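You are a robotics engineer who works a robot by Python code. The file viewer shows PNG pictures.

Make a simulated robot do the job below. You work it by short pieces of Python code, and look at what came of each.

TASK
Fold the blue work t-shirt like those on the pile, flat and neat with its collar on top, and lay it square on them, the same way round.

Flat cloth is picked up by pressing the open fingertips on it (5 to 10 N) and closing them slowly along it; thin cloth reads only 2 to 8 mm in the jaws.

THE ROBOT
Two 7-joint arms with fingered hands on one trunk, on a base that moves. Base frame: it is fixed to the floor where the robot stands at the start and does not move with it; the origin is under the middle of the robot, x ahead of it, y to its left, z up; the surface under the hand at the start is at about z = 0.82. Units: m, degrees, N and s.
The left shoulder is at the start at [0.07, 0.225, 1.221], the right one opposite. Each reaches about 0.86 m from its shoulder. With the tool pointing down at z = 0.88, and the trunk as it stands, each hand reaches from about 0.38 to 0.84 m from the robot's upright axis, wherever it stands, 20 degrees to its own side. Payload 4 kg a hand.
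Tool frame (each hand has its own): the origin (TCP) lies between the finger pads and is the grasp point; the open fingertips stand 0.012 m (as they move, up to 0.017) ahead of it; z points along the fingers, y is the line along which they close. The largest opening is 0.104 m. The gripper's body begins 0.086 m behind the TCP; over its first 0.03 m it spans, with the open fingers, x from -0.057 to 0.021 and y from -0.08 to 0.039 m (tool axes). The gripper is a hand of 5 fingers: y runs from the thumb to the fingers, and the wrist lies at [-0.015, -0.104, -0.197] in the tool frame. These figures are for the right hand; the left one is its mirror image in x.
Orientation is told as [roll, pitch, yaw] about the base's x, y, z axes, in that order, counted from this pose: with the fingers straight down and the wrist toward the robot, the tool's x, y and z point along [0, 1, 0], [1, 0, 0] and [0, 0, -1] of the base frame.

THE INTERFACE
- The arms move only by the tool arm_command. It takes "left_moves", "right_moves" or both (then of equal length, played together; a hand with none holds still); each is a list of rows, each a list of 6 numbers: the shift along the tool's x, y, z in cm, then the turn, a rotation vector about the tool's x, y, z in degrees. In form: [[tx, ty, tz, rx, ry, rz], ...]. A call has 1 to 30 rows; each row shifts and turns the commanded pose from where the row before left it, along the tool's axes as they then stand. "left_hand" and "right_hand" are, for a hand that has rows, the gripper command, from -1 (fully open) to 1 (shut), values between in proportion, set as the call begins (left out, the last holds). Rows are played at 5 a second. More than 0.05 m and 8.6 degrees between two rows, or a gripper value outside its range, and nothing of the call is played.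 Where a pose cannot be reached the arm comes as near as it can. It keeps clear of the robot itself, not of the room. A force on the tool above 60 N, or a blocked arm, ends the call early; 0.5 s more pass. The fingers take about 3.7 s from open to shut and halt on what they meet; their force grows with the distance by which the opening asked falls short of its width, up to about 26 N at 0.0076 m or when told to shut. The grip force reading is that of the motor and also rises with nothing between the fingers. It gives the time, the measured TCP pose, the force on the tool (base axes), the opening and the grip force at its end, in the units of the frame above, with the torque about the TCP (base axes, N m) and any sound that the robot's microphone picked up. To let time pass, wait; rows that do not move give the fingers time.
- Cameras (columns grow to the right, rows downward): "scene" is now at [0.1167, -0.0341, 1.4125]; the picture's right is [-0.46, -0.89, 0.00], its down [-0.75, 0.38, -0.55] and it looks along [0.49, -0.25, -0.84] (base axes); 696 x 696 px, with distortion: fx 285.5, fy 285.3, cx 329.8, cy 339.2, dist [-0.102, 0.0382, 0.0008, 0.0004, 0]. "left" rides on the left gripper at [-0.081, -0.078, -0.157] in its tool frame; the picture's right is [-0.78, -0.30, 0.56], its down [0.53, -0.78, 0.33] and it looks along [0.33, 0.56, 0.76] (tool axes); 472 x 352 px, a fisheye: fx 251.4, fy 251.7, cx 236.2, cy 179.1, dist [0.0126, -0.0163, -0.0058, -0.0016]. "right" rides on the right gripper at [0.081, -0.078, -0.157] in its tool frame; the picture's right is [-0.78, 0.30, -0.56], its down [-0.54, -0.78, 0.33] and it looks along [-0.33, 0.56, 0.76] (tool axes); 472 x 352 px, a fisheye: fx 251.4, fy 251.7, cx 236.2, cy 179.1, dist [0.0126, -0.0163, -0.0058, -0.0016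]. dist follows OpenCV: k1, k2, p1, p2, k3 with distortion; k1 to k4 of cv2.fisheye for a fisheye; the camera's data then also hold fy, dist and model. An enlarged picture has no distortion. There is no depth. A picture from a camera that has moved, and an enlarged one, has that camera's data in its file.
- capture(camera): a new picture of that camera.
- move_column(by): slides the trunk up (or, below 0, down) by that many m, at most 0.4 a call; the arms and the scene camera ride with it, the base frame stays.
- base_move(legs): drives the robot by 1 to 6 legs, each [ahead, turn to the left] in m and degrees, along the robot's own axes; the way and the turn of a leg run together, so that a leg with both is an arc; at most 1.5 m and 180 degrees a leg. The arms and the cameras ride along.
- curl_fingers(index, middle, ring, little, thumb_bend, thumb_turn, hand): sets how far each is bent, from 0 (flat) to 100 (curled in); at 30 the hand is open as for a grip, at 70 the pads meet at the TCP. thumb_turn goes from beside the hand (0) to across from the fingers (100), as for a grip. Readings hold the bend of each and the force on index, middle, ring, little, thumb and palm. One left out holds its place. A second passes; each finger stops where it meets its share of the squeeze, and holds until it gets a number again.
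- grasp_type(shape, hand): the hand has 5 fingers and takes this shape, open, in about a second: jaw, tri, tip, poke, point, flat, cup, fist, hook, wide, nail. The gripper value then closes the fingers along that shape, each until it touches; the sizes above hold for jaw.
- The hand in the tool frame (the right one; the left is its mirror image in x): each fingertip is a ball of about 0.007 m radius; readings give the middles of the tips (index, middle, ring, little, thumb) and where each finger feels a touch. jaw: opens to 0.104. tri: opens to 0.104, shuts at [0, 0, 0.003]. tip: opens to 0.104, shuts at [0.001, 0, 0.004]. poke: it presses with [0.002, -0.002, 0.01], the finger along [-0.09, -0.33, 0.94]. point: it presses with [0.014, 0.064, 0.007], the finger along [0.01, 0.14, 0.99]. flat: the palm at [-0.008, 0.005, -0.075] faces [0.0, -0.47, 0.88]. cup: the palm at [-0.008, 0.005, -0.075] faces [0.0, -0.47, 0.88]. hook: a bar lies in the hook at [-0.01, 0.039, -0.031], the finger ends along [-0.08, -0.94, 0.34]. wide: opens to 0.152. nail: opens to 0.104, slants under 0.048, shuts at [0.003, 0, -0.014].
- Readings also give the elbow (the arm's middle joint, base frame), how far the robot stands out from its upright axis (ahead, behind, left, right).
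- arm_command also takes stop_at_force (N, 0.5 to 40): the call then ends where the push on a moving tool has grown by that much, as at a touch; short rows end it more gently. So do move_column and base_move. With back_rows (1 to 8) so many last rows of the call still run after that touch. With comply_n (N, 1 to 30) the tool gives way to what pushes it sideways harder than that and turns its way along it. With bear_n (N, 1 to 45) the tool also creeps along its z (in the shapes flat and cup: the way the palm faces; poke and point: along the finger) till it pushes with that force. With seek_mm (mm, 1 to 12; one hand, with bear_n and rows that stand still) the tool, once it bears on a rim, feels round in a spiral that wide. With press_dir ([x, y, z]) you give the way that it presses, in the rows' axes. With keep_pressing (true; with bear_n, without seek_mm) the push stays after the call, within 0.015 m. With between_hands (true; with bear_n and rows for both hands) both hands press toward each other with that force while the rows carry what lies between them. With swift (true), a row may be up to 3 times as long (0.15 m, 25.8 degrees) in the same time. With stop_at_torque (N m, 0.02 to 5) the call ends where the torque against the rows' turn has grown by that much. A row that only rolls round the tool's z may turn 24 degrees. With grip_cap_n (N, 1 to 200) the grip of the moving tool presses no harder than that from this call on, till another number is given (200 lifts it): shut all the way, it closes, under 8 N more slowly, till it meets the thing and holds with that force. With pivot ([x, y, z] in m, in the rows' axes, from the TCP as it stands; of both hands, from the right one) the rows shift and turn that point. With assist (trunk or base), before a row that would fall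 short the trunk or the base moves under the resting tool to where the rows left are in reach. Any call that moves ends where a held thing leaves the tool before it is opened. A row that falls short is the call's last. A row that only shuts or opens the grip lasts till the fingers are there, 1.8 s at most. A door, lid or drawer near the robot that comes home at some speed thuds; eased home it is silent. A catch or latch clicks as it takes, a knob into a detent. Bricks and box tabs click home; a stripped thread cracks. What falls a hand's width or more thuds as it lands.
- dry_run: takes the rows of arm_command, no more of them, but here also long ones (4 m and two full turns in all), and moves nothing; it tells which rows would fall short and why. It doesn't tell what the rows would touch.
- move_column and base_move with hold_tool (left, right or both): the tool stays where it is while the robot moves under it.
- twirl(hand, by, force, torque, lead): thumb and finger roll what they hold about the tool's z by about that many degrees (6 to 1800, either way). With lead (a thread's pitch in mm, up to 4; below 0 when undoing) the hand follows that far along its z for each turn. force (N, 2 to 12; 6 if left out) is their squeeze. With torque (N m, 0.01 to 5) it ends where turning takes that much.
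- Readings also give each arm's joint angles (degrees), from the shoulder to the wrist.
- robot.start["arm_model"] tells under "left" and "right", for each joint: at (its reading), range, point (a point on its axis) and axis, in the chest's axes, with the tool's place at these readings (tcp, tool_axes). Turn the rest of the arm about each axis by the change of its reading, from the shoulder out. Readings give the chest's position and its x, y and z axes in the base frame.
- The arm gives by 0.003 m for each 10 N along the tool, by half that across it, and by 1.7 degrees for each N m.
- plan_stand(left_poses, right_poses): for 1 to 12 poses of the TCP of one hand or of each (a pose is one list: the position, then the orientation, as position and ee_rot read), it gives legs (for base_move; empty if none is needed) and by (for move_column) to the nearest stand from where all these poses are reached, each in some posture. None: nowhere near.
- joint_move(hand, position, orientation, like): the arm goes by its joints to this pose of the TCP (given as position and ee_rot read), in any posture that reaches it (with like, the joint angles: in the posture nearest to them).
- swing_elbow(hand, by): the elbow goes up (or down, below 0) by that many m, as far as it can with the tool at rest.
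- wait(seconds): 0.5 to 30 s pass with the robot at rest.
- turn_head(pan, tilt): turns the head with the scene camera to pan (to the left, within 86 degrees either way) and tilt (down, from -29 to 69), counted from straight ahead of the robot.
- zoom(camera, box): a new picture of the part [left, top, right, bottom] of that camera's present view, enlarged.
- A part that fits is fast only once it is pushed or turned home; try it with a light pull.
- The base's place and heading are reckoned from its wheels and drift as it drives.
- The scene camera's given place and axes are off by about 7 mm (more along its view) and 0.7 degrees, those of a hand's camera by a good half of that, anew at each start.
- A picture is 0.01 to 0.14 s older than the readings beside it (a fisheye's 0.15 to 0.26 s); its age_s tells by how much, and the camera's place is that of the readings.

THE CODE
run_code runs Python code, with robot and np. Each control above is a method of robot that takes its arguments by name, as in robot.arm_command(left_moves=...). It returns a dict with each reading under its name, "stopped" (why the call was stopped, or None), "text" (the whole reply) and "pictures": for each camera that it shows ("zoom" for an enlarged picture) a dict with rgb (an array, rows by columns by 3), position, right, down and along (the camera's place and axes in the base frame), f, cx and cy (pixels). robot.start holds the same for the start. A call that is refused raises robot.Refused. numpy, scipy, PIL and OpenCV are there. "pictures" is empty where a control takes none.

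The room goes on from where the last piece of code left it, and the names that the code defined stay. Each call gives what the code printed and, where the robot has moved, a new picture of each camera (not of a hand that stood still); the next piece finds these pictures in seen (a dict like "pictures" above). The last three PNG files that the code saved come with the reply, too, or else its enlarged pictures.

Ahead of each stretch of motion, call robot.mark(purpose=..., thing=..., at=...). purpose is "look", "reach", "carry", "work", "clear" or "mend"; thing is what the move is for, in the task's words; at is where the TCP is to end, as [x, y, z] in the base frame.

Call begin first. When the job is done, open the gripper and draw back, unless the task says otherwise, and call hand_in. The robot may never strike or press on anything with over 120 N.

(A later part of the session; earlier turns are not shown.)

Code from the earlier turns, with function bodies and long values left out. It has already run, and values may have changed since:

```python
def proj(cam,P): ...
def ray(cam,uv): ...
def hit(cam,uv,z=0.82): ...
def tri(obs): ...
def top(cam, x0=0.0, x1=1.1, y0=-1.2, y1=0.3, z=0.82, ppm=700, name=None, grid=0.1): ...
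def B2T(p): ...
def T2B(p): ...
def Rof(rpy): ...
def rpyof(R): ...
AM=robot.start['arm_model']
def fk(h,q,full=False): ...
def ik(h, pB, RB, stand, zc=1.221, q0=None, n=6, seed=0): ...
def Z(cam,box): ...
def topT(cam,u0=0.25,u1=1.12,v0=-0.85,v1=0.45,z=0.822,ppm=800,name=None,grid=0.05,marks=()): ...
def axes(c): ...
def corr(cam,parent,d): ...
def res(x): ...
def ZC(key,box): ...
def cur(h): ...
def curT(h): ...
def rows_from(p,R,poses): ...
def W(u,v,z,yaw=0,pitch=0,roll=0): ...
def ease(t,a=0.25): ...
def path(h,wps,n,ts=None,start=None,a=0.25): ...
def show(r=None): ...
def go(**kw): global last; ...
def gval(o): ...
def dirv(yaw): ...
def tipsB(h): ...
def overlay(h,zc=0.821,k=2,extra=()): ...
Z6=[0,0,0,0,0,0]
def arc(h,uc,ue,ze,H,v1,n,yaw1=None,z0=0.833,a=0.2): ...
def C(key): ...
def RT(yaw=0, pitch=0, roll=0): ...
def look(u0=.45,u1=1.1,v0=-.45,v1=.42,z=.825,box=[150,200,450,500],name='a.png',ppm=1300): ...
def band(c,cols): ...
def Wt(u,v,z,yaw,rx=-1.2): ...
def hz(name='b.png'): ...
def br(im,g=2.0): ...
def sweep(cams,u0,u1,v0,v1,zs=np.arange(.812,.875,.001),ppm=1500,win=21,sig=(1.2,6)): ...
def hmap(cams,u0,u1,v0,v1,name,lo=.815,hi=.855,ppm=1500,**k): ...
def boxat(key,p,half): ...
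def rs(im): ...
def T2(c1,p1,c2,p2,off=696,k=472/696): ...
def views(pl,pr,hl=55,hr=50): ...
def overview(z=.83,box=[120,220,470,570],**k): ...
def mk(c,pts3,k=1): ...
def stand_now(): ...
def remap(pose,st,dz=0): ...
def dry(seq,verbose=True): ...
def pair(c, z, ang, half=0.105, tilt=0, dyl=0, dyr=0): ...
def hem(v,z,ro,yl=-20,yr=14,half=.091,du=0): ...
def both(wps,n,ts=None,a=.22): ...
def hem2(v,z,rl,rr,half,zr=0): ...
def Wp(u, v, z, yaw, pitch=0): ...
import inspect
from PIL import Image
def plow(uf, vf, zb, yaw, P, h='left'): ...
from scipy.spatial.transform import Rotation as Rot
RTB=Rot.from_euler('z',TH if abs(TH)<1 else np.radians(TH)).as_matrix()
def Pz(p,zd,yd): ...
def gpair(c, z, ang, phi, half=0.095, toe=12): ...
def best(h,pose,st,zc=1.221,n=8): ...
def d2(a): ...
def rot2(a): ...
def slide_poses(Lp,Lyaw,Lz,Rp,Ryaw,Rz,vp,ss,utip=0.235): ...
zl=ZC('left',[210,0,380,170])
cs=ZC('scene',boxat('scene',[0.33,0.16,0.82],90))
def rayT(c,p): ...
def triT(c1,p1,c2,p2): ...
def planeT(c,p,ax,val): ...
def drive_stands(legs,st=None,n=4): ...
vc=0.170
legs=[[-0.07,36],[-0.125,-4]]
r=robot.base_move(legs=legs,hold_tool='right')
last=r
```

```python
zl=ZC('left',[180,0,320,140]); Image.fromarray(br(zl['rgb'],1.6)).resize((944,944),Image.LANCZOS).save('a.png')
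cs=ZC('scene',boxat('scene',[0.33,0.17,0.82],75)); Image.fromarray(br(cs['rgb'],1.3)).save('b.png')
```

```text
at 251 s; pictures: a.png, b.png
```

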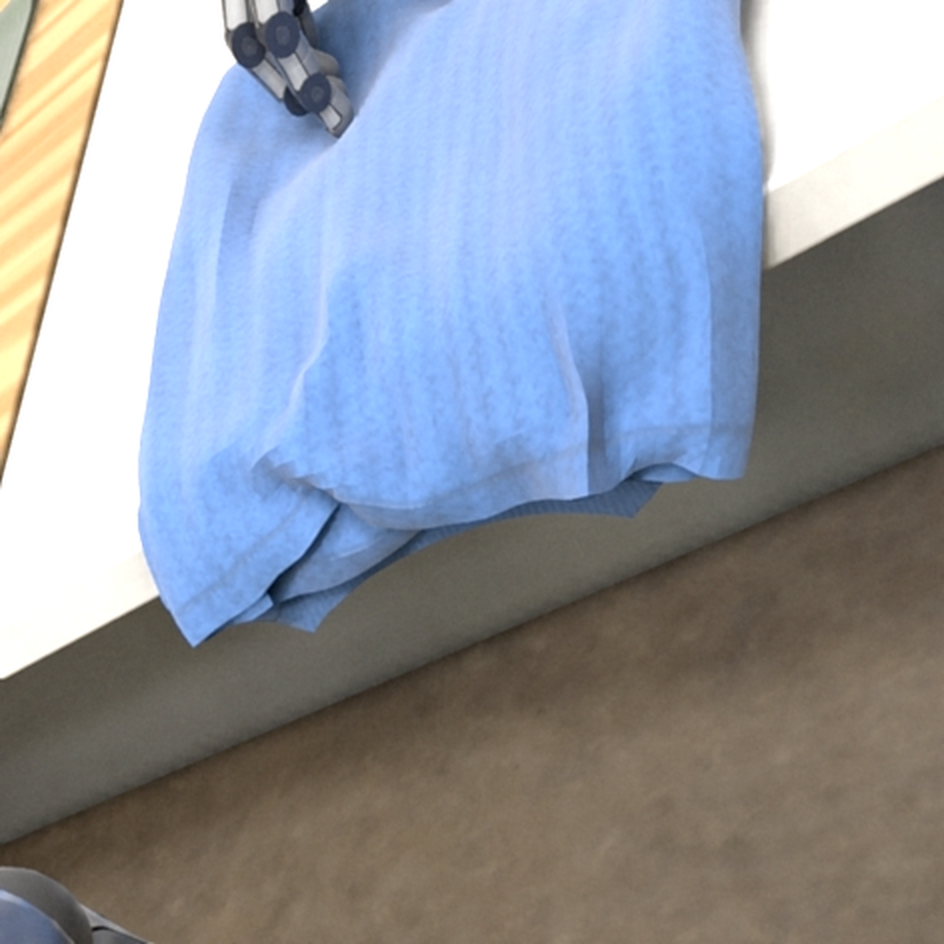

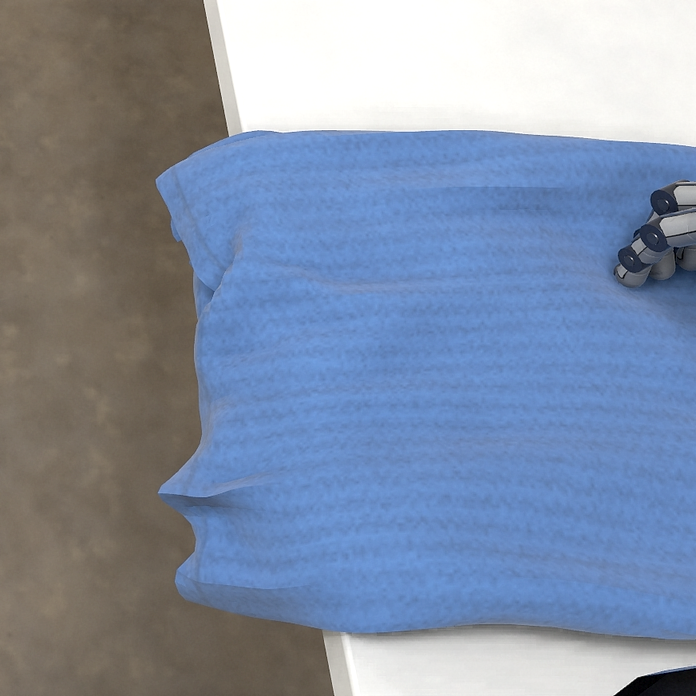

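```python
for n,pl_,ps_ in [('near hem',(743,477),(183,597)),('near hem2',(708,477),(176,578)),('pleat',(588,494),(159,492)),('far hem',(195,646),(156,180)),('far in',(274,600),(178,240))]:
    print(n,triT(zl,np.array(pl_)/2,cs,ps_))
for v in (0.09,0.098,0.106): print('near tip',planeT(zl,np.array((634,516))/2,1,v))
for v in (0.24,0.247,0.255): print('far tip',planeT(zl,np.array((314,631))/2,1,v))
print('by u',[planeT(zl,np.array(p)/2,0,u) for p in ((634,516),(314,631),(662,484),(235,622)) for u in (0.265,0.28)])
print('scene edge',planeT(cs,(218,5),2,0.818),planeT(cs,(242,128),2,0.818),planeT(cs,(343,640),2,0.818))
print('edge bottom',planeT(zl,np.array((765,270))/2,2,0.79),planeT(zl,np.array((158,597))/2,2,0.79))
print('edge top',planeT(zl,np.array((770,192))/2,2,0.818),planeT(zl,np.array((140,553))/2,2,0.818))
print(B2T(np.array(zl['position'])))
```

```text
near hem (array([0.249 , 0.0479, 0.7678]), 0.0034)
near hem2 (array([0.244 , 0.0555, 0.7775]), 0.0011)
pleat (array([0.2346, 0.0912, 0.7987]), 0.0026)
far hem (array([0.25  , 0.2807, 0.7968]), 0.003)
far in (array([0.26  , 0.2412, 0.7937]), 0.0044)
near tip [0.2596 0.09   0.7614]
near tip [0.2794 0.098  0.7448]
near tip [0.2992 0.106  0.7282]
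far tip [0.2672 0.24   0.7651]
far tip [0.2762 0.247  0.7577]
far tip [0.2866 0.255  0.7493]
by u [array([0.265 , 0.0922, 0.7569]), array([0.28  , 0.0982, 0.7443]), array([0.265 , 0.2383, 0.7669]), array([0.28  , 0.2499, 0.7547]), array([0.265 , 0.0774, 0.7652]), array([0.28 , 0.083, 0.753]), array([0.265 , 0.2663, 0.7878]), array([0.28  , 0.2789, 0.7764])]
scene edge [0.2947 0.4024 0.818 ] [0.298  0.3074 0.818 ] [0.3083 0.02   0.818 ]
edge bottom [0.3141 0.0308 0.79  ] [0.3015 0.3194 0.79  ]
edge top [0.3076 0.0198 0.818 ] [0.2947 0.302  0.818 ]
[-0.1327 -0.0688  1.0903]
at 251 s; pictures: none, as the robot has not moved
```

```python
def fkT(h,q,st=None,zc=1.2195):
    st=stand_now() if st is None else st
    o=fk(h,np.array(q,float),True)
    Rz=Rot.from_euler('z',st[2],degrees=True).as_matrix(); t=np.array([st[0],st[1],zc])
    return Rz@o[0]+t, Rz@o[1], (np.array(o[2])@Rz.T+t)
qL=np.array(last['left_joint angles']); print(fkT('left',qL)[0],curT('left'))
def gL(u,v,z,phi=92,toe=12,ang=182):
    return gpair(np.array([u,v])-0.095*d2(ang+90),z,ang,phi,toe=toe)[0]
def gR(u,v,z,phi=92,toe=12,ang=182):
    return gpair(np.array([u,v])+0.095*d2(ang+90),z,ang,phi,toe=toe)[1]
for pre in [gL(0.12,0.04,0.80),gL(0.18,0.052,0.79),gL(0.21,0.058,0.785)]:
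    q,c,pts=ik('left',pre[0],pre[1],stand_now(),zc=1.2195,q0=np.array([-8,10,-50,100,35,-50,128.]),n=1)
    print(np.round(q),c)
    for s in np.linspace(0,1,9):
        p,R,pts=fkT('left',qL+(q-qL)*s); print('   ',np.round(p,3),np.round(pts[3],2))
```

```text
[-0.0987  0.0335  0.9379] (array([-0.1008,  0.0366,  0.9379]), array([-0.1, -0.8, 27.7]))
[ -9.  20. -40. 112.  55. -58. 120.] 9.187582078072095e-08
    [-0.099  0.033  0.938] [-0.38 -0.22  1.01]
    [-0.007  0.018  0.982] [-0.36 -0.23  0.99]
    [0.037 0.03  1.051] [-0.35 -0.23  0.97]
    [0.034 0.076 1.102] [-0.33 -0.24  0.96]
    [0.006 0.139 1.098] [-0.31 -0.25  0.94]
    [-0.015  0.188  1.031] [-0.29 -0.26  0.93]
    [-0.001  0.191  0.928] [-0.26 -0.27  0.92]
    [0.05  0.136 0.837] [-0.24 -0.28  0.91]
    [0.12 0.04 0.8 ] [-0.22 -0.3   0.91]
[ -7.  12. -45. 105.  47. -56. 123.] 8.137430408196325e-08
    [-0.099  0.033  0.938] [-0.38 -0.22  1.01]
    [-0.004  0.022  0.978] [-0.36 -0.22  0.99]
    [0.045 0.036 1.044] [-0.34 -0.23  0.97]
    [0.048 0.083 1.092] [-0.31 -0.23  0.95]
    [0.028 0.147 1.087] [-0.29 -0.24  0.93]
    [0.017 0.196 1.02 ] [-0.26 -0.25  0.92]
    [0.04  0.201 0.919] [-0.23 -0.26  0.91]
    [0.102 0.149 0.828] [-0.2  -0.26  0.9 ]
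    [0.18  0.052 0.79 ] [-0.17 -0.27  0.89]
[ -5.   8. -48. 102.  44. -54. 125.] 8.366526818296001e-08
    [-0.099  0.033  0.938] [-0.38 -0.22  1.01]
    [-0.003  0.024  0.976] [-0.36 -0.22  0.98]
    [0.048 0.039 1.04 ] [-0.33 -0.22  0.96]
    [0.055 0.086 1.086] [-0.31 -0.23  0.94]
    [0.04 0.15 1.08] [-0.28 -0.23  0.93]
    [0.035 0.2   1.014] [-0.25 -0.24  0.91]
    [0.063 0.206 0.914] [-0.22 -0.25  0.9 ]
    [0.128 0.155 0.824] [-0.19 -0.25  0.89]
    [0.21  0.058 0.785] [-0.15 -0.26  0.89]
at 251 s; pictures: none, as the robot has not moved
```

```python
def tipPose(h,u,v,z,phi,op=0.104,toe=12,ang=182):
    g=gL if h=='left' else gR
    R=g(0,0,0,phi,toe,ang)[1]
    ty=op/2+0.007; tz=0.004+0.0035*np.sin(np.pi*min(1,(0.104-op)/0.104))
    tip=np.array([0.011 if h=='left' else -0.011,ty,tz])
    return (T2B([u,v,z])-R@tip,R)
def eeRot(R):
    R0=np.array([[0,1,0],[1,0,0],[0,0,-1.]]).T
    return Rot.from_matrix(R@R0.T).as_euler('xyz',degrees=True)
print(eeRot(cur('left')[1]),last['left_ee_rot'])
pre=tipPose('left',0.185,0.048,0.738,100)
print(B2T(pre[0]),eeRot(pre[1]))
q,c,pts=ik('left',pre[0],pre[1],stand_now(),zc=1.2195,q0=np.array([-8,10,-50,100,35,-50,128.]),n=1); print(np.round(q),c)
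robot.mark(purpose="reach",thing="near shoulder of the blue work t-shirt",at=list(tipPose('left',0.29,0.066,0.812,88,0.06)[0]))
r=robot.joint_move(hand='left',position=list(map(float,pre[0])),orientation=list(map(float,eeRot(pre[1]))),like=list(map(float,q))); last=r; show(r)
print(B2T(cur('left')[0]), np.round(Rot.from_matrix(cur('left')[1].T@pre[1]).as_rotvec(degrees=True),1))
cl=C('left'); Image.fromarray(br(cl['rgb'],1.5)).resize((1416,1056),Image.LANCZOS).save('a.png')
```

```text
[-0.1 -0.8  5.9] [-0.1, -0.8, 5.9]
[0.1683 0.0574 0.795 ] [168.   80.  -19.8]
[ -3.  17. -48. 102.  64. -48. 116.] 7.954641164266263e-07
stopped None clock 255.7 base [ 0.1076 -0.2494] 104.7 chest z 1.2197
left [0.1685 0.0569 0.7951] [167.8  80.2   1.8] F [-1.7, -1.2, -3.0] open 0.1013 grip 0.1 ff [0.1, 0.0, 0.0, 0.1, 0.1, 0.0] q [-3.4, 16.7, -48.0, 102.2, 63.0, -47.8, 116.1] elb [-0.2067 -0.2615  0.899 ]
right [0.5124 0.1772 0.8393] [  0.    0.1 117. ] F [0.8, -0.2, 5.8] open 0.0721 grip 0.4 ff [0.0, 0.1, 0.0, 0.0, 0.0, 0.0] q [42.5, 107.8, -94.0, 112.7, 132.0, -3.5, -52.8] elb [ 0.6289 -0.0942  1.279 ]
  > right_still pressing with: 5
[0.1685 0.0569 0.7951] [ 0.2  0.  -0. ]
at 256 s; pictures: scene, left, a.png
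```

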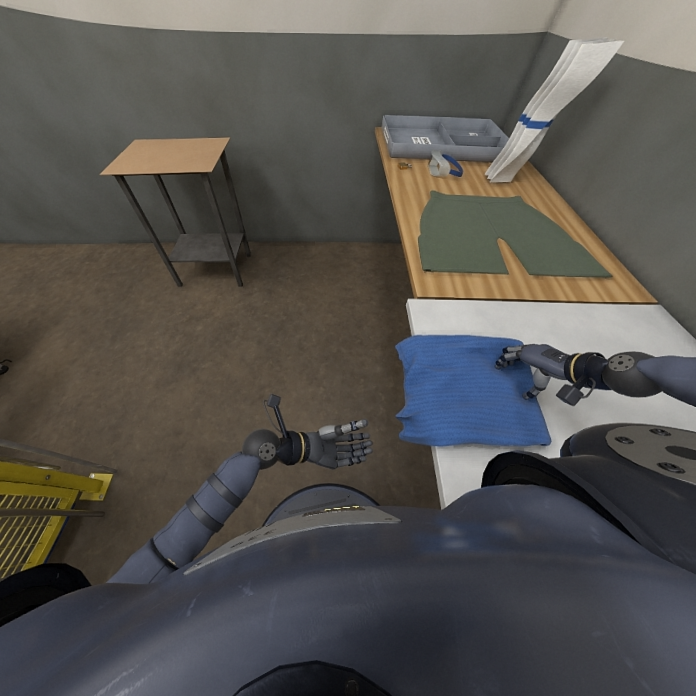

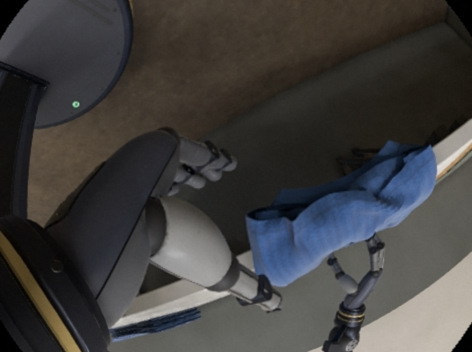

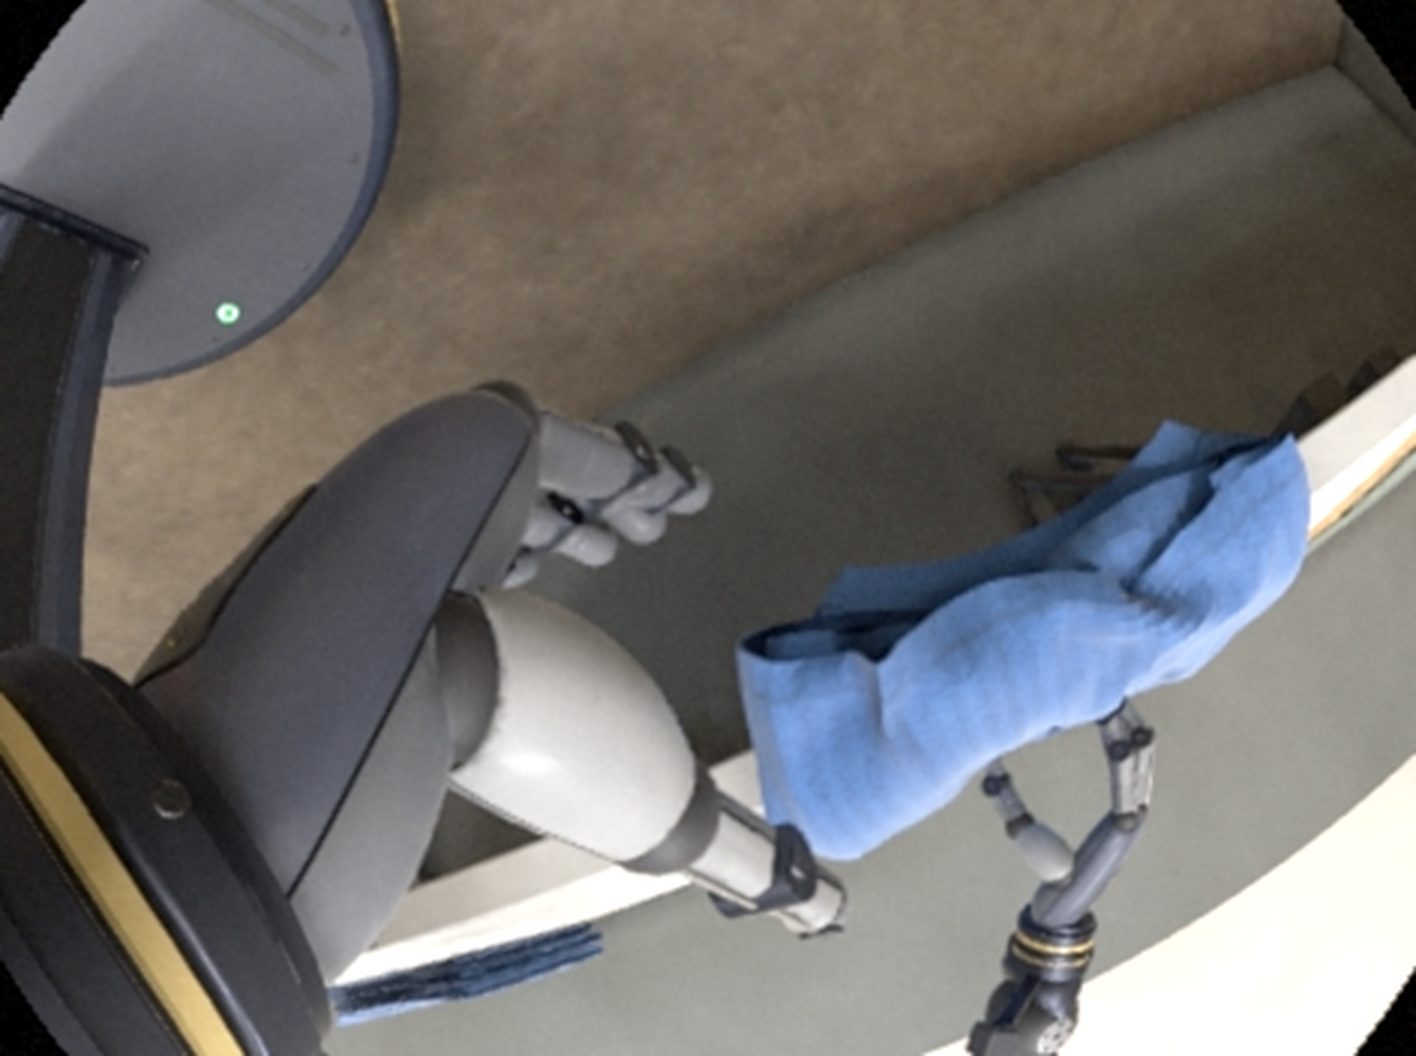

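```python
zl2=ZC('left',[235,110,445,320]); Image.fromarray(br(zl2['rgb'],1.7)).resize((944,944),Image.LANCZOS).save('a.png')
zl3=ZC('left',[235,170,335,270]); Image.fromarray(br(zl3['rgb'],2.0)).resize((944,944),Image.LANCZOS).save('b.png')
print(triT(zl,np.array((634,516))/2,cl,np.array((846,567))/3))
print(triT(zl,np.array((314,631))/2,cl,np.array((1166,420))/3))
print(triT(zl,np.array((743,477))/2,cl,np.array((738,648))/3))
print(triT(zl,np.array((195,646))/2,cl,np.array((1294,436))/3))
```

```text
(array([0.2772, 0.0976, 0.7472]), 0.0014)
(array([0.2801, 0.2501, 0.7546]), 0.0002)
(array([0.2543, 0.0484, 0.764 ]), 0.0021)
(array([0.2531, 0.2827, 0.7941]), 0.0015)
at 256 s; pictures: a.png, b.png
```

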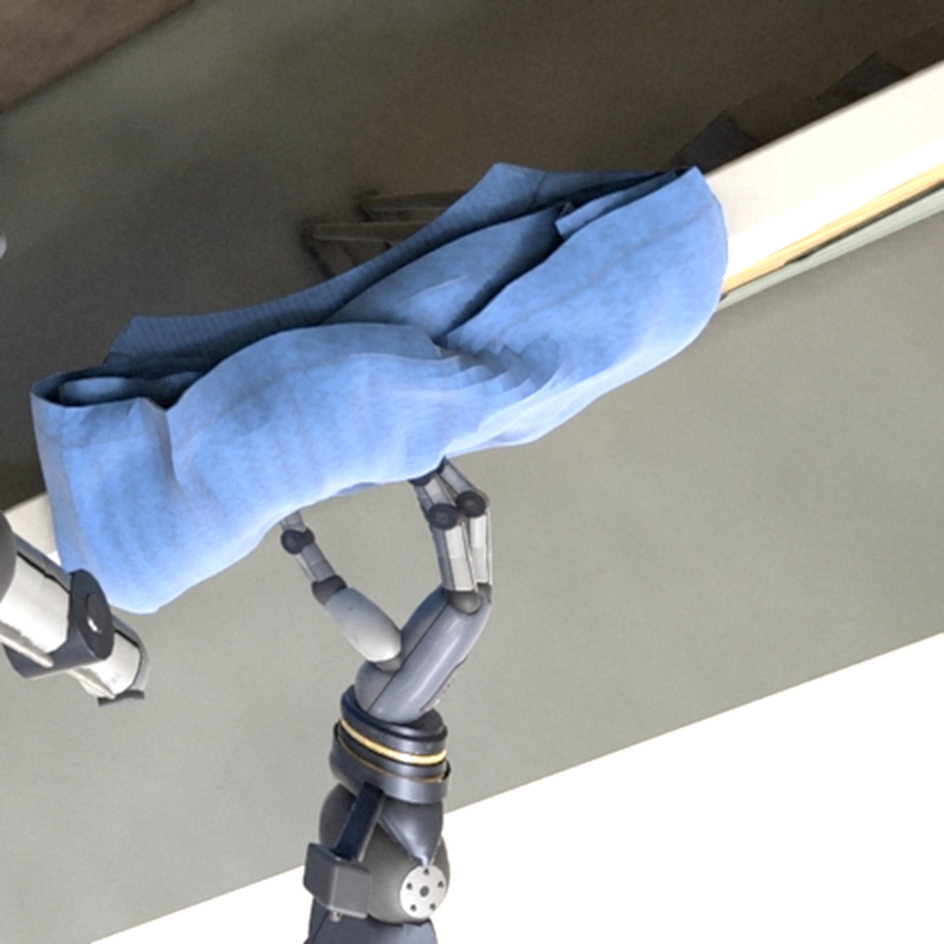

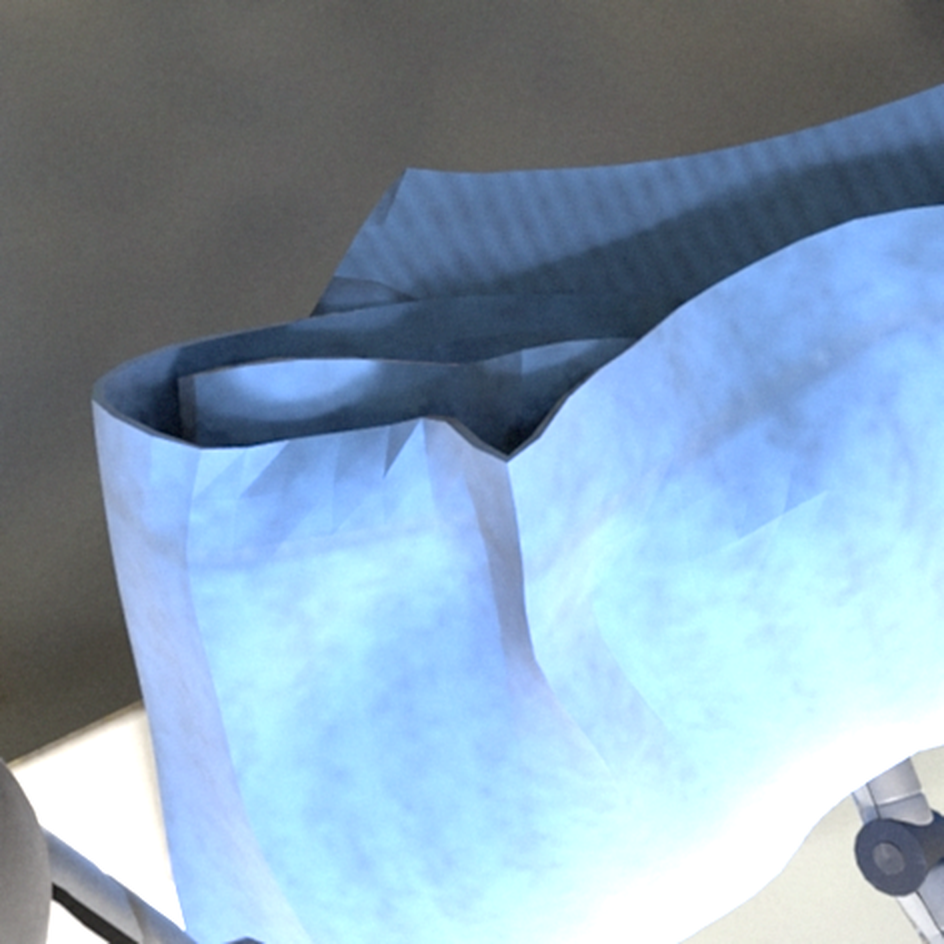

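```python
vm=0.069
wp=[tipPose('left',0.27,vm-0.003,0.737,100),tipPose('left',0.305,vm,0.742,100),tipPose('left',0.317,vm,0.753,100)]
rows=path('left',wp,11)
print(robot.dry_run(left_moves=rows)['text'][:300])
r=go(left_moves=rows)
print(np.round([B2T(p) for p in tipsB('left')],3))
zl2=ZC('left',[150,110,370,330]); Image.fromarray(br(zl2['rgb'],1.7)).resize((944,944),Image.LANCZOS).save('a.png')
cs=ZC('scene',boxat('scene',[0.29,0.1,0.8],60)); Image.fromarray(br(cs['rgb'],1.3)).save('b.png')
```

```text
every row is in reach
left fingertips at the last pose, as now bent (base frame): [[0.321, -0.036, 0.754], [0.32, -0.053, 0.754], [0.314, -0.07, 0.753], [0.294, -0.082, 0.754], [0.3, -0.035, 0.87]]
stopped None clock 258.2 base [ 0.1076 -0.2494] 104.7 chest z 1.2192
left [0.3007 0.0782 0.8103] [168.7  79.7   2.6] F [-3.9, -1.8, -3.6] open 0.1013 grip 0.1 ff [0.0, 0.0, 0.0, 0.1, 0.0, 0.0] q [1.1, -1.1, -57.2, 90.2, 47.5, -44.0, 127.1] elb [-0.1125 -0.2141  0.89  ]
right [0.5125 0.1772 0.8396] [  0.1   0.2 117. ] F [0.6, -0.1, 4.7] open 0.0721 grip 0.5 ff [0.1, 0.0, 0.1, 0.0, 0.0, 0.0] q [42.1, 107.9, -93.6, 112.8, 132.0, -3.6, -52.7] elb [ 0.6289 -0.0942  1.279 ]
  > right_still pressing with: 5
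  > left joints allow a turn about the tool's z of: [80.0, -40.0]
[[0.313 0.085 0.754]
 [0.318 0.07  0.753]
 [0.317 0.051 0.751]
 [0.304 0.032 0.754]
 [0.293 0.078 0.87 ]]
at 258 s; pictures: scene, left, a.png, b.png
```

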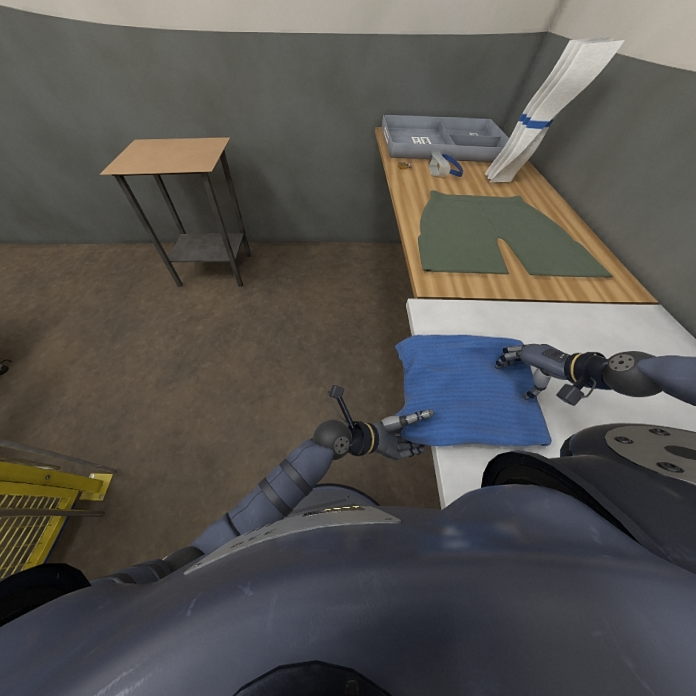

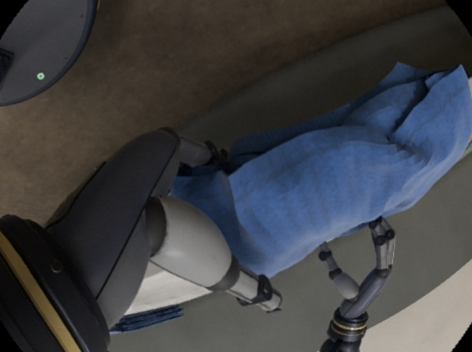

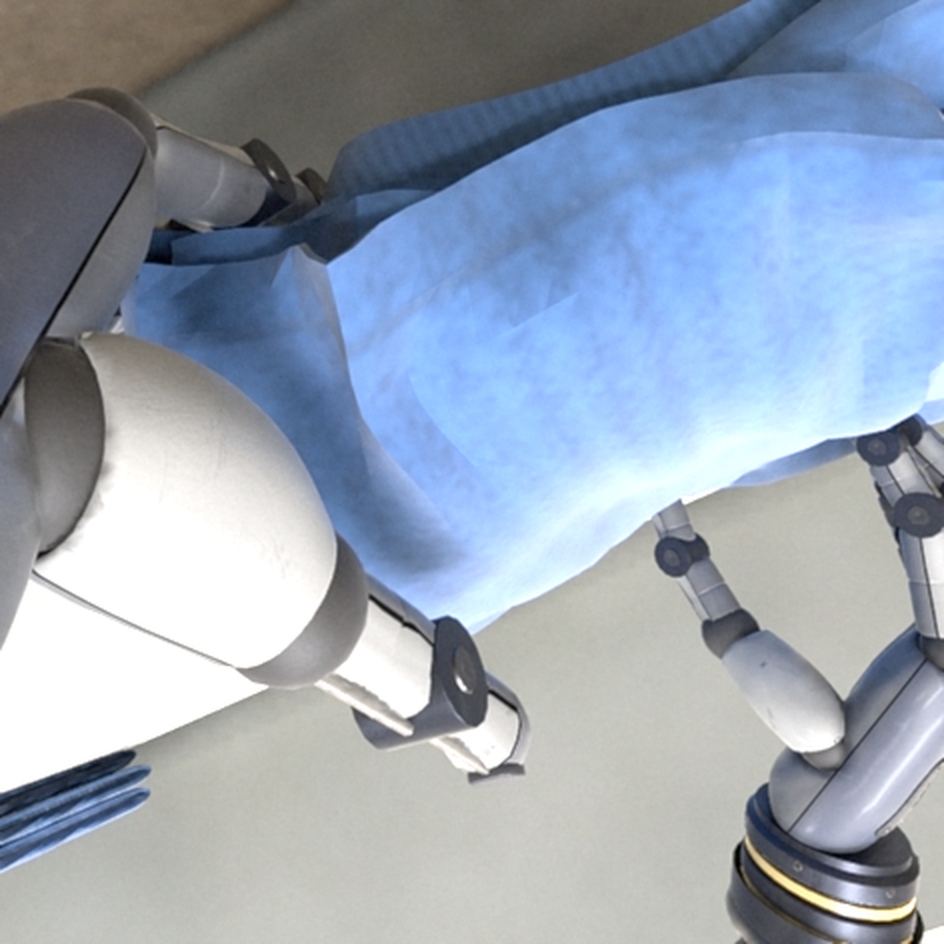

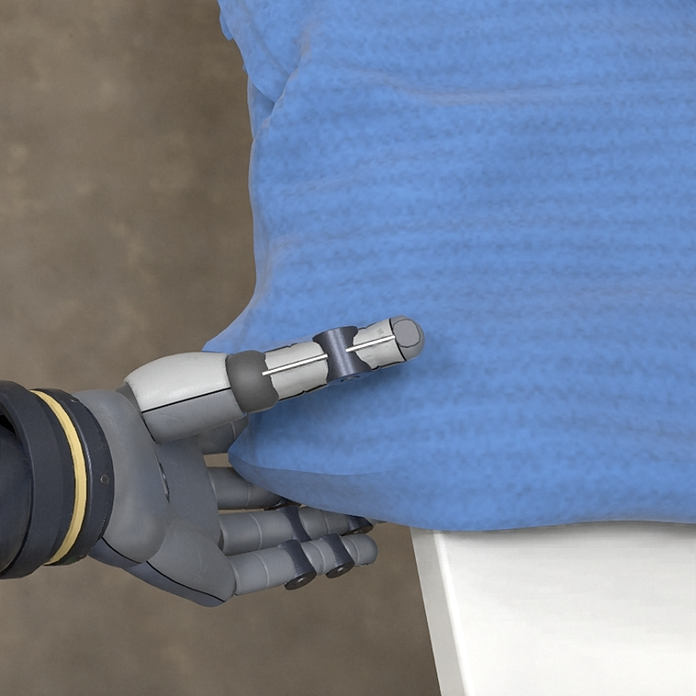

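```python
T=np.arange(1,13)*0.2
kt=[0,0.6,1.2,1.8,2.4]; ku=[0.317,0.300,0.288,0.285,0.289]; kz=[0.753,0.766,0.783,0.80,0.813]; kp=[100,99,96,92,88]
poses=[]
for t in T:
    op=max(0.06,0.1013-0.0285*t)
    poses.append(tipPose('left',np.interp(t,kt,ku),vm,np.interp(t,kt,kz),np.interp(t,kt,kp),op))
rows=rows_from(*cur('left'),poses)
print(np.round(rows,1))
print(robot.dry_run(left_moves=rows)['text'][:100])
r=go(left_moves=rows,left_hand=gval(0.06))
print(np.round([B2T(p) for p in tipsB('left')],3))
zl2=ZC('left',[150,90,370,310]); Image.fromarray(br(zl2['rgb'],1.7)).resize((944,944),Image.LANCZOS).save('a.png')
cs=ZC('scene',boxat('scene',[0.29,0.13,0.81],60)); Image.fromarray(br(cs['rgb'],1.3)).save('b.png')
```

```text
[[-0.1 -0.1 -0.6 -0.6 -0.1  0. ]
 [-0.1 -0.2 -0.5 -0.3 -0.   0.1]
 [-0.1 -0.2 -0.5 -0.3  0.   0.1]
 [-0.1 -0.4 -0.3 -1.   0.   0.2]
 [-0.1 -0.3 -0.3 -1.   0.   0.2]
 [-0.1 -0.3 -0.3 -1.  -0.   0.2]
 [ 0.  -0.3  0.  -1.3  0.   0.3]
 [ 0.  -0.5  0.  -1.3 -0.   0.3]
 [ 0.  -0.6  0.  -1.3 -0.   0.3]
 [ 0.1 -0.4  0.2 -1.3  0.   0.3]
 [ 0.1 -0.5  0.2 -1.3  0.   0.3]
 [ 0.  -0.5  0.2 -1.3 -0.   0.3]]
every row is in reach
left fingertips at the last pose, as now bent (base frame): [[0.291, -0.025, 0
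stopped None clock 261.3 base [ 0.1076 -0.2494] 104.7 chest z 1.2188
left [0.2793 0.078  0.8507] [-14.7  87.8 179.3] F [-2.8, -2.1, -1.0] open 0.0607 grip 0.0 ff [0.0, 0.0, 0.0, 0.0, 0.0, 0.0] q [3.6, -1.0, -58.6, 104.3, 29.2, -63.2, 145.9] elb [-0.1163 -0.1994  0.891 ]
right [0.5125 0.1772 0.8396] [  0.    0.2 117. ] F [1.0, 0.0, 4.1] open 0.0721 grip 1.3 ff [0.1, 0.0, 0.0, 0.0, 0.1, 0.0] q [42.1, 107.9, -93.6, 112.8, 132.0, -3.6, -52.7] elb [ 0.6289 -0.0942  1.279 ]
  > right_still pressing with: 5
  > left joints allow a turn about the tool's z of: [90.0, -30.0]
[[0.28  0.085 0.814]
 [0.284 0.068 0.812]
 [0.285 0.05  0.813]
 [0.277 0.033 0.811]
 [0.283 0.079 0.889]]
at 261 s; pictures: scene, left, a.png, b.png
```

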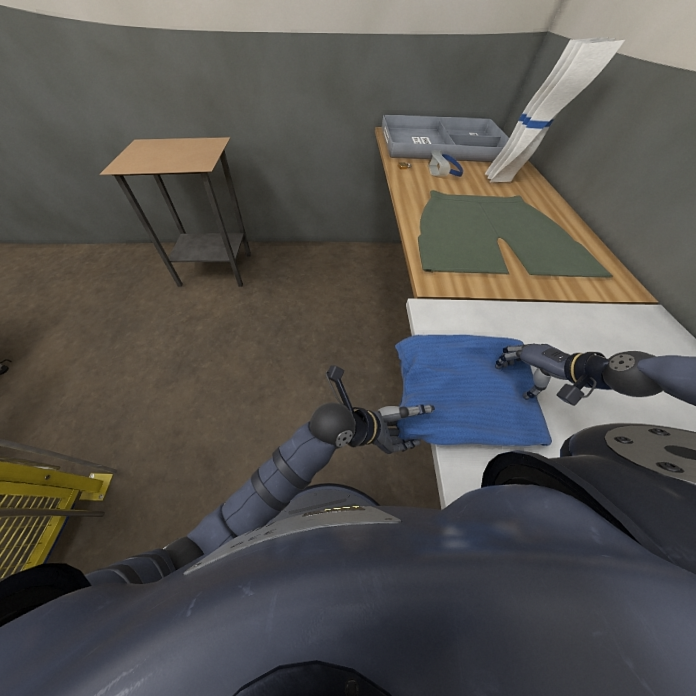

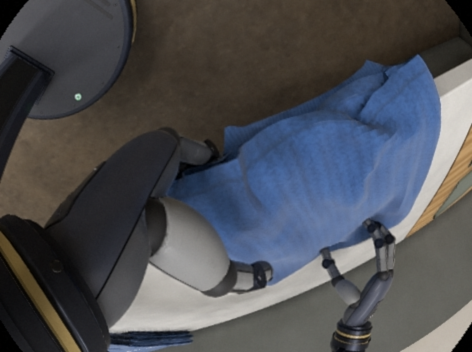

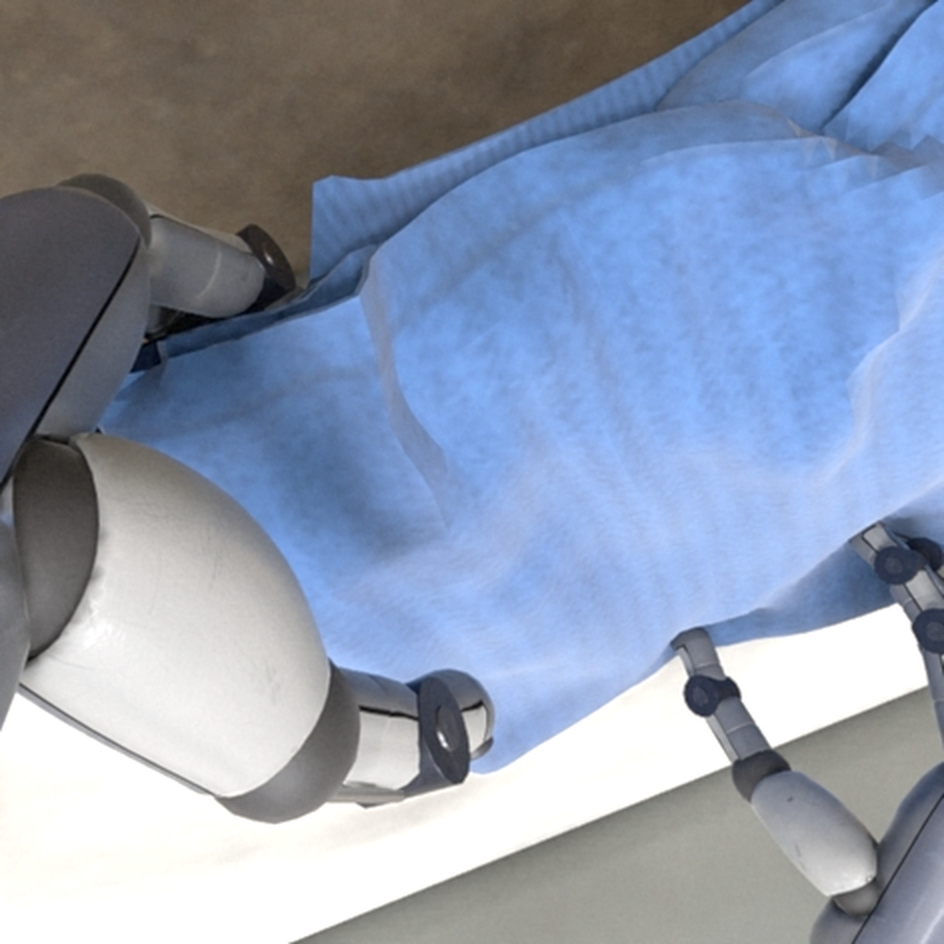

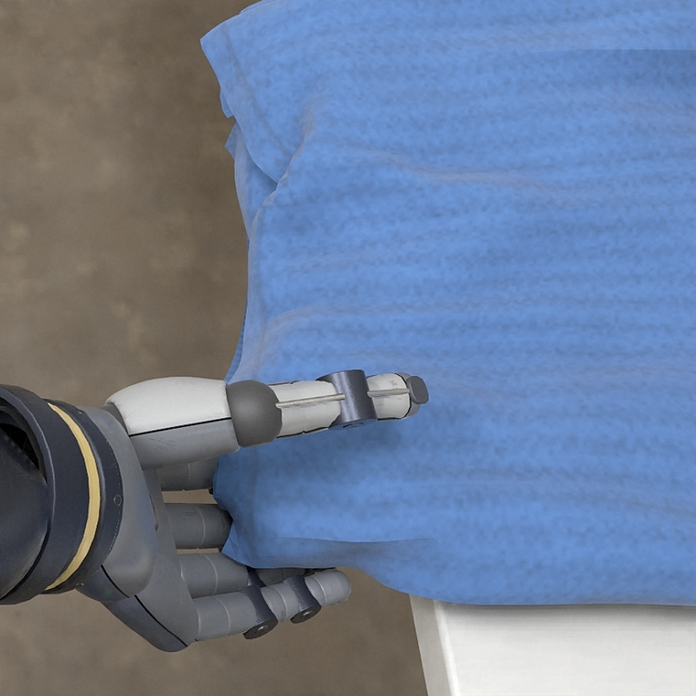

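```python
rows=path('left',[gL(0.286,0.079,0.836,86)],9)+[Z6]*4
r=go(left_moves=rows,left_hand=1,grip_cap_n=12)
print(last['left_fingertips'],last['left_bend'])
zl2=ZC('left',[150,90,370,310]); Image.fromarray(br(zl2['rgb'],1.7)).resize((944,944),Image.LANCZOS).save('a.png')
cs=ZC('scene',boxat('scene',[0.29,0.17,0.81],70)); Image.fromarray(br(cs['rgb'],1.3)).save('b.png')
```

```text
stopped None clock 264.2 base [ 0.1076 -0.2494] 104.7 chest z 1.2188
left [0.2864 0.0793 0.8359] [  -6.7   86.4 -172.7] F [-3.6, -2.1, -2.7] open 0.0 grip 12.2 ff [0.0, 0.0, 0.0, 0.0, 0.0, 0.0] q [5.1, -1.4, -60.6, 101.3, 28.5, -61.7, 147.5] elb [-0.1151 -0.1914  0.892 ]
right [0.5125 0.1772 0.8396] [  0.    0.2 117. ] F [1.3, 0.0, 4.0] open 0.0721 grip 0.8 ff [0.0, 0.0, 0.0, 0.1, 0.1, 0.0] q [42.1, 107.9, -93.5, 112.8, 132.0, -3.6, -52.7] elb [ 0.6289 -0.0942  1.279 ]
  > left_mean force: [-3.61, -2.23, -2.65]
  > right_mean force: [1.32, 0.03, 4.04]
  > right_still pressing with: 5
  > left joints allow a turn about the tool's z of: [80.0, -30.0]
[[-0.0061, 0.0053, 0.0049], [0.0116, 0.0048, 0.0044], [0.0277, -0.0001, 0.0009], [0.042, 0.0022, -0.0117], [0.0012, -0.0144, 0.0045]] [68.0, 70.0, 72.0, 72.0, 69.0, 100.0]
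at 264 s; pictures: scene, left, a.png, b.png
```

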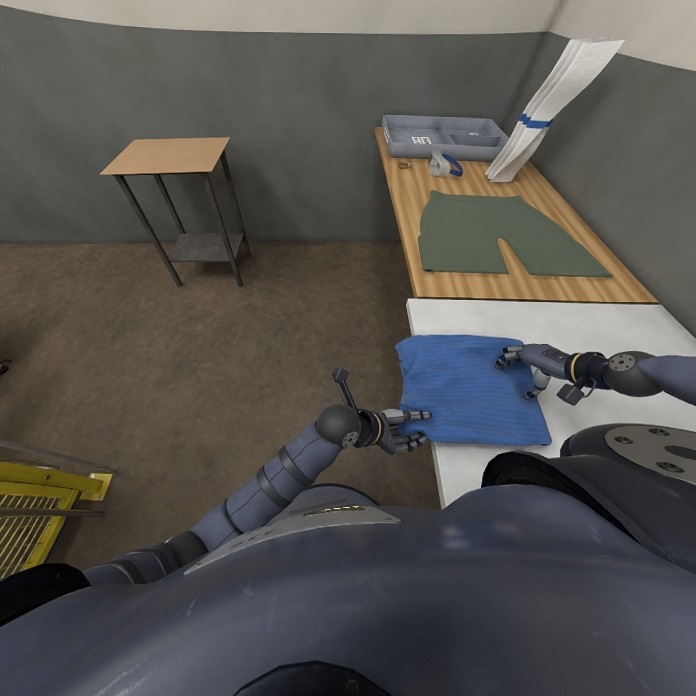

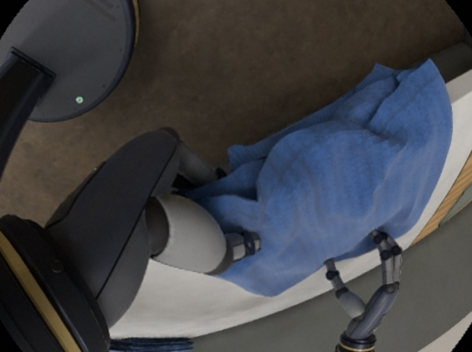

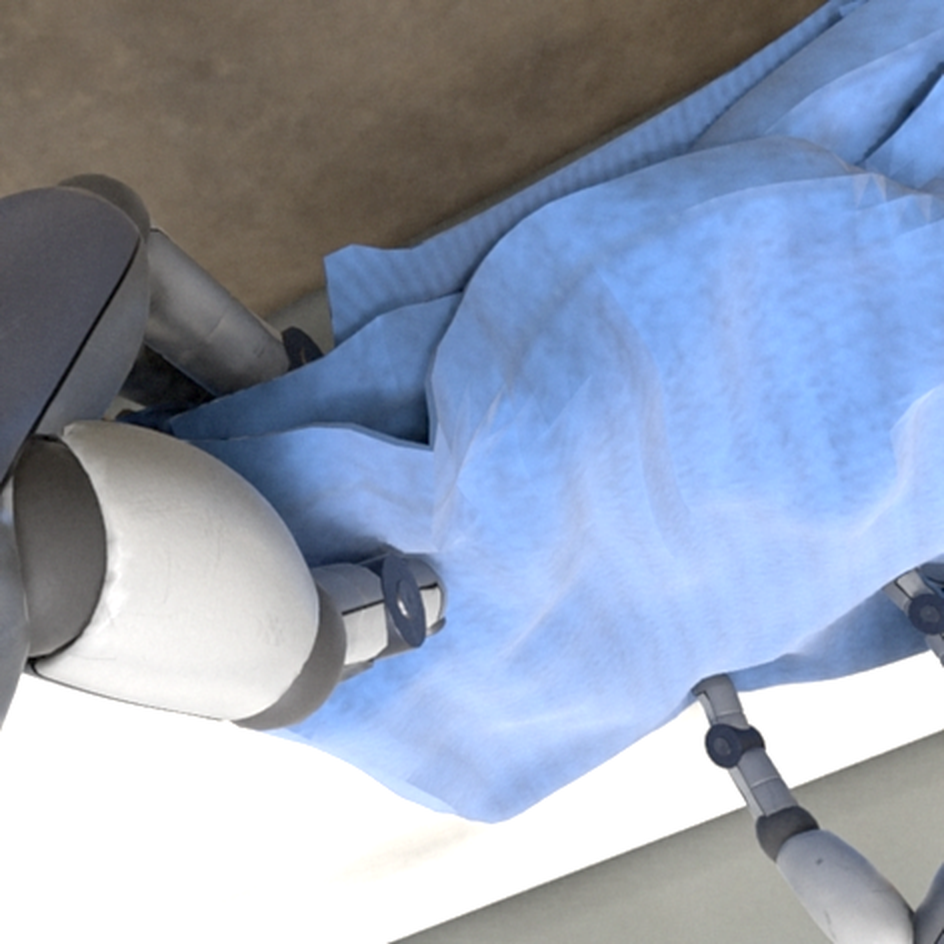

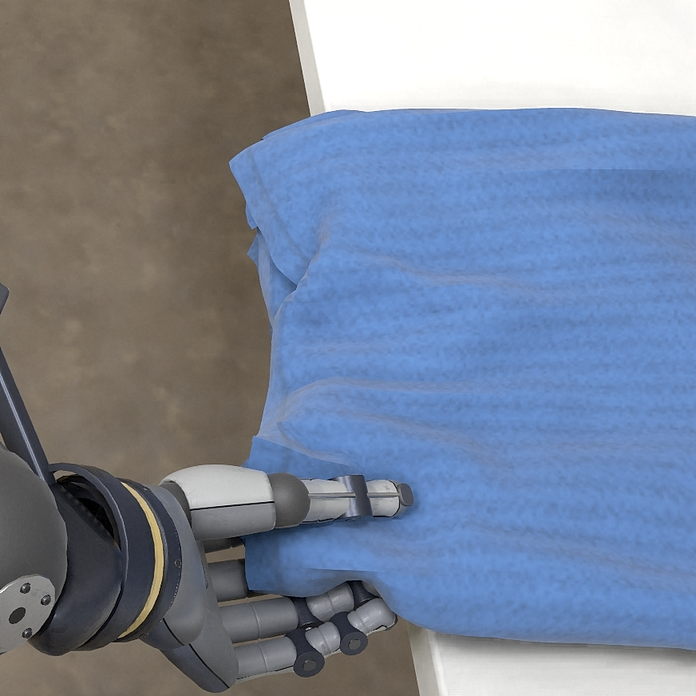

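```python
zl2=ZC('left',[320,20,470,170]); Image.fromarray(br(zl2['rgb'],1.7)).resize((944,944),Image.LANCZOS).save('a.png')
cs=ZC('scene',boxat('scene',[0.28,0.25,0.80],35)); Image.fromarray(br(cs['rgb'],1.3)).save('b.png')
qR=np.array(last['right_joint angles'])
pre=tipPose('right',0.19,0.30,0.748,96)
q,c,pts=ik('right',pre[0],pre[1],stand_now(),zc=1.2195,q0=np.array([65,11,-119,49,73,-105,-13.]),n=1); print(np.round(q),c)
def gRy(u,v,z,ang,phi,toe=0): return gR(u,v,z,phi,toe,ang)
wp=[W(0.505,0.18,0.885,118),gRy(0.42,0.25,0.965,140,18,3),gRy(0.28,0.31,0.96,170,55,8),gRy(0.19,0.31,0.87,182,85,12),pre]
rows=path('right',wp,28); print(np.abs(np.array(rows)).max(0))
print(robot.dry_run(right_moves=rows)['text'][:500])
```

```text
[  58.  -15.  -88.    7.   39. -106.  -36.] 0.008078250613878181
[0.5513 2.6361 2.0137 5.8024 2.0189 4.0277]
right hand would fall short: row 26, 27 (row 26: joint 4 at its end (1 is at the shoulder); short by 0.012 m and 2.0 degrees; the last pose is in reach with the trunk moved by -0.15 m; with assist the robot looks for a place from which the rows are in reach)
right fingertips at the last pose, as now bent (base frame): [[0.276, 0.192, 0.761], [0.284, 0.208, 0.764], [0.289, 0.223, 0.767], [0.289, 0.241, 0.768], [0.27, 0.202, 0.847]]
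at 264 s; pictures: scene, a.png, b.png
```

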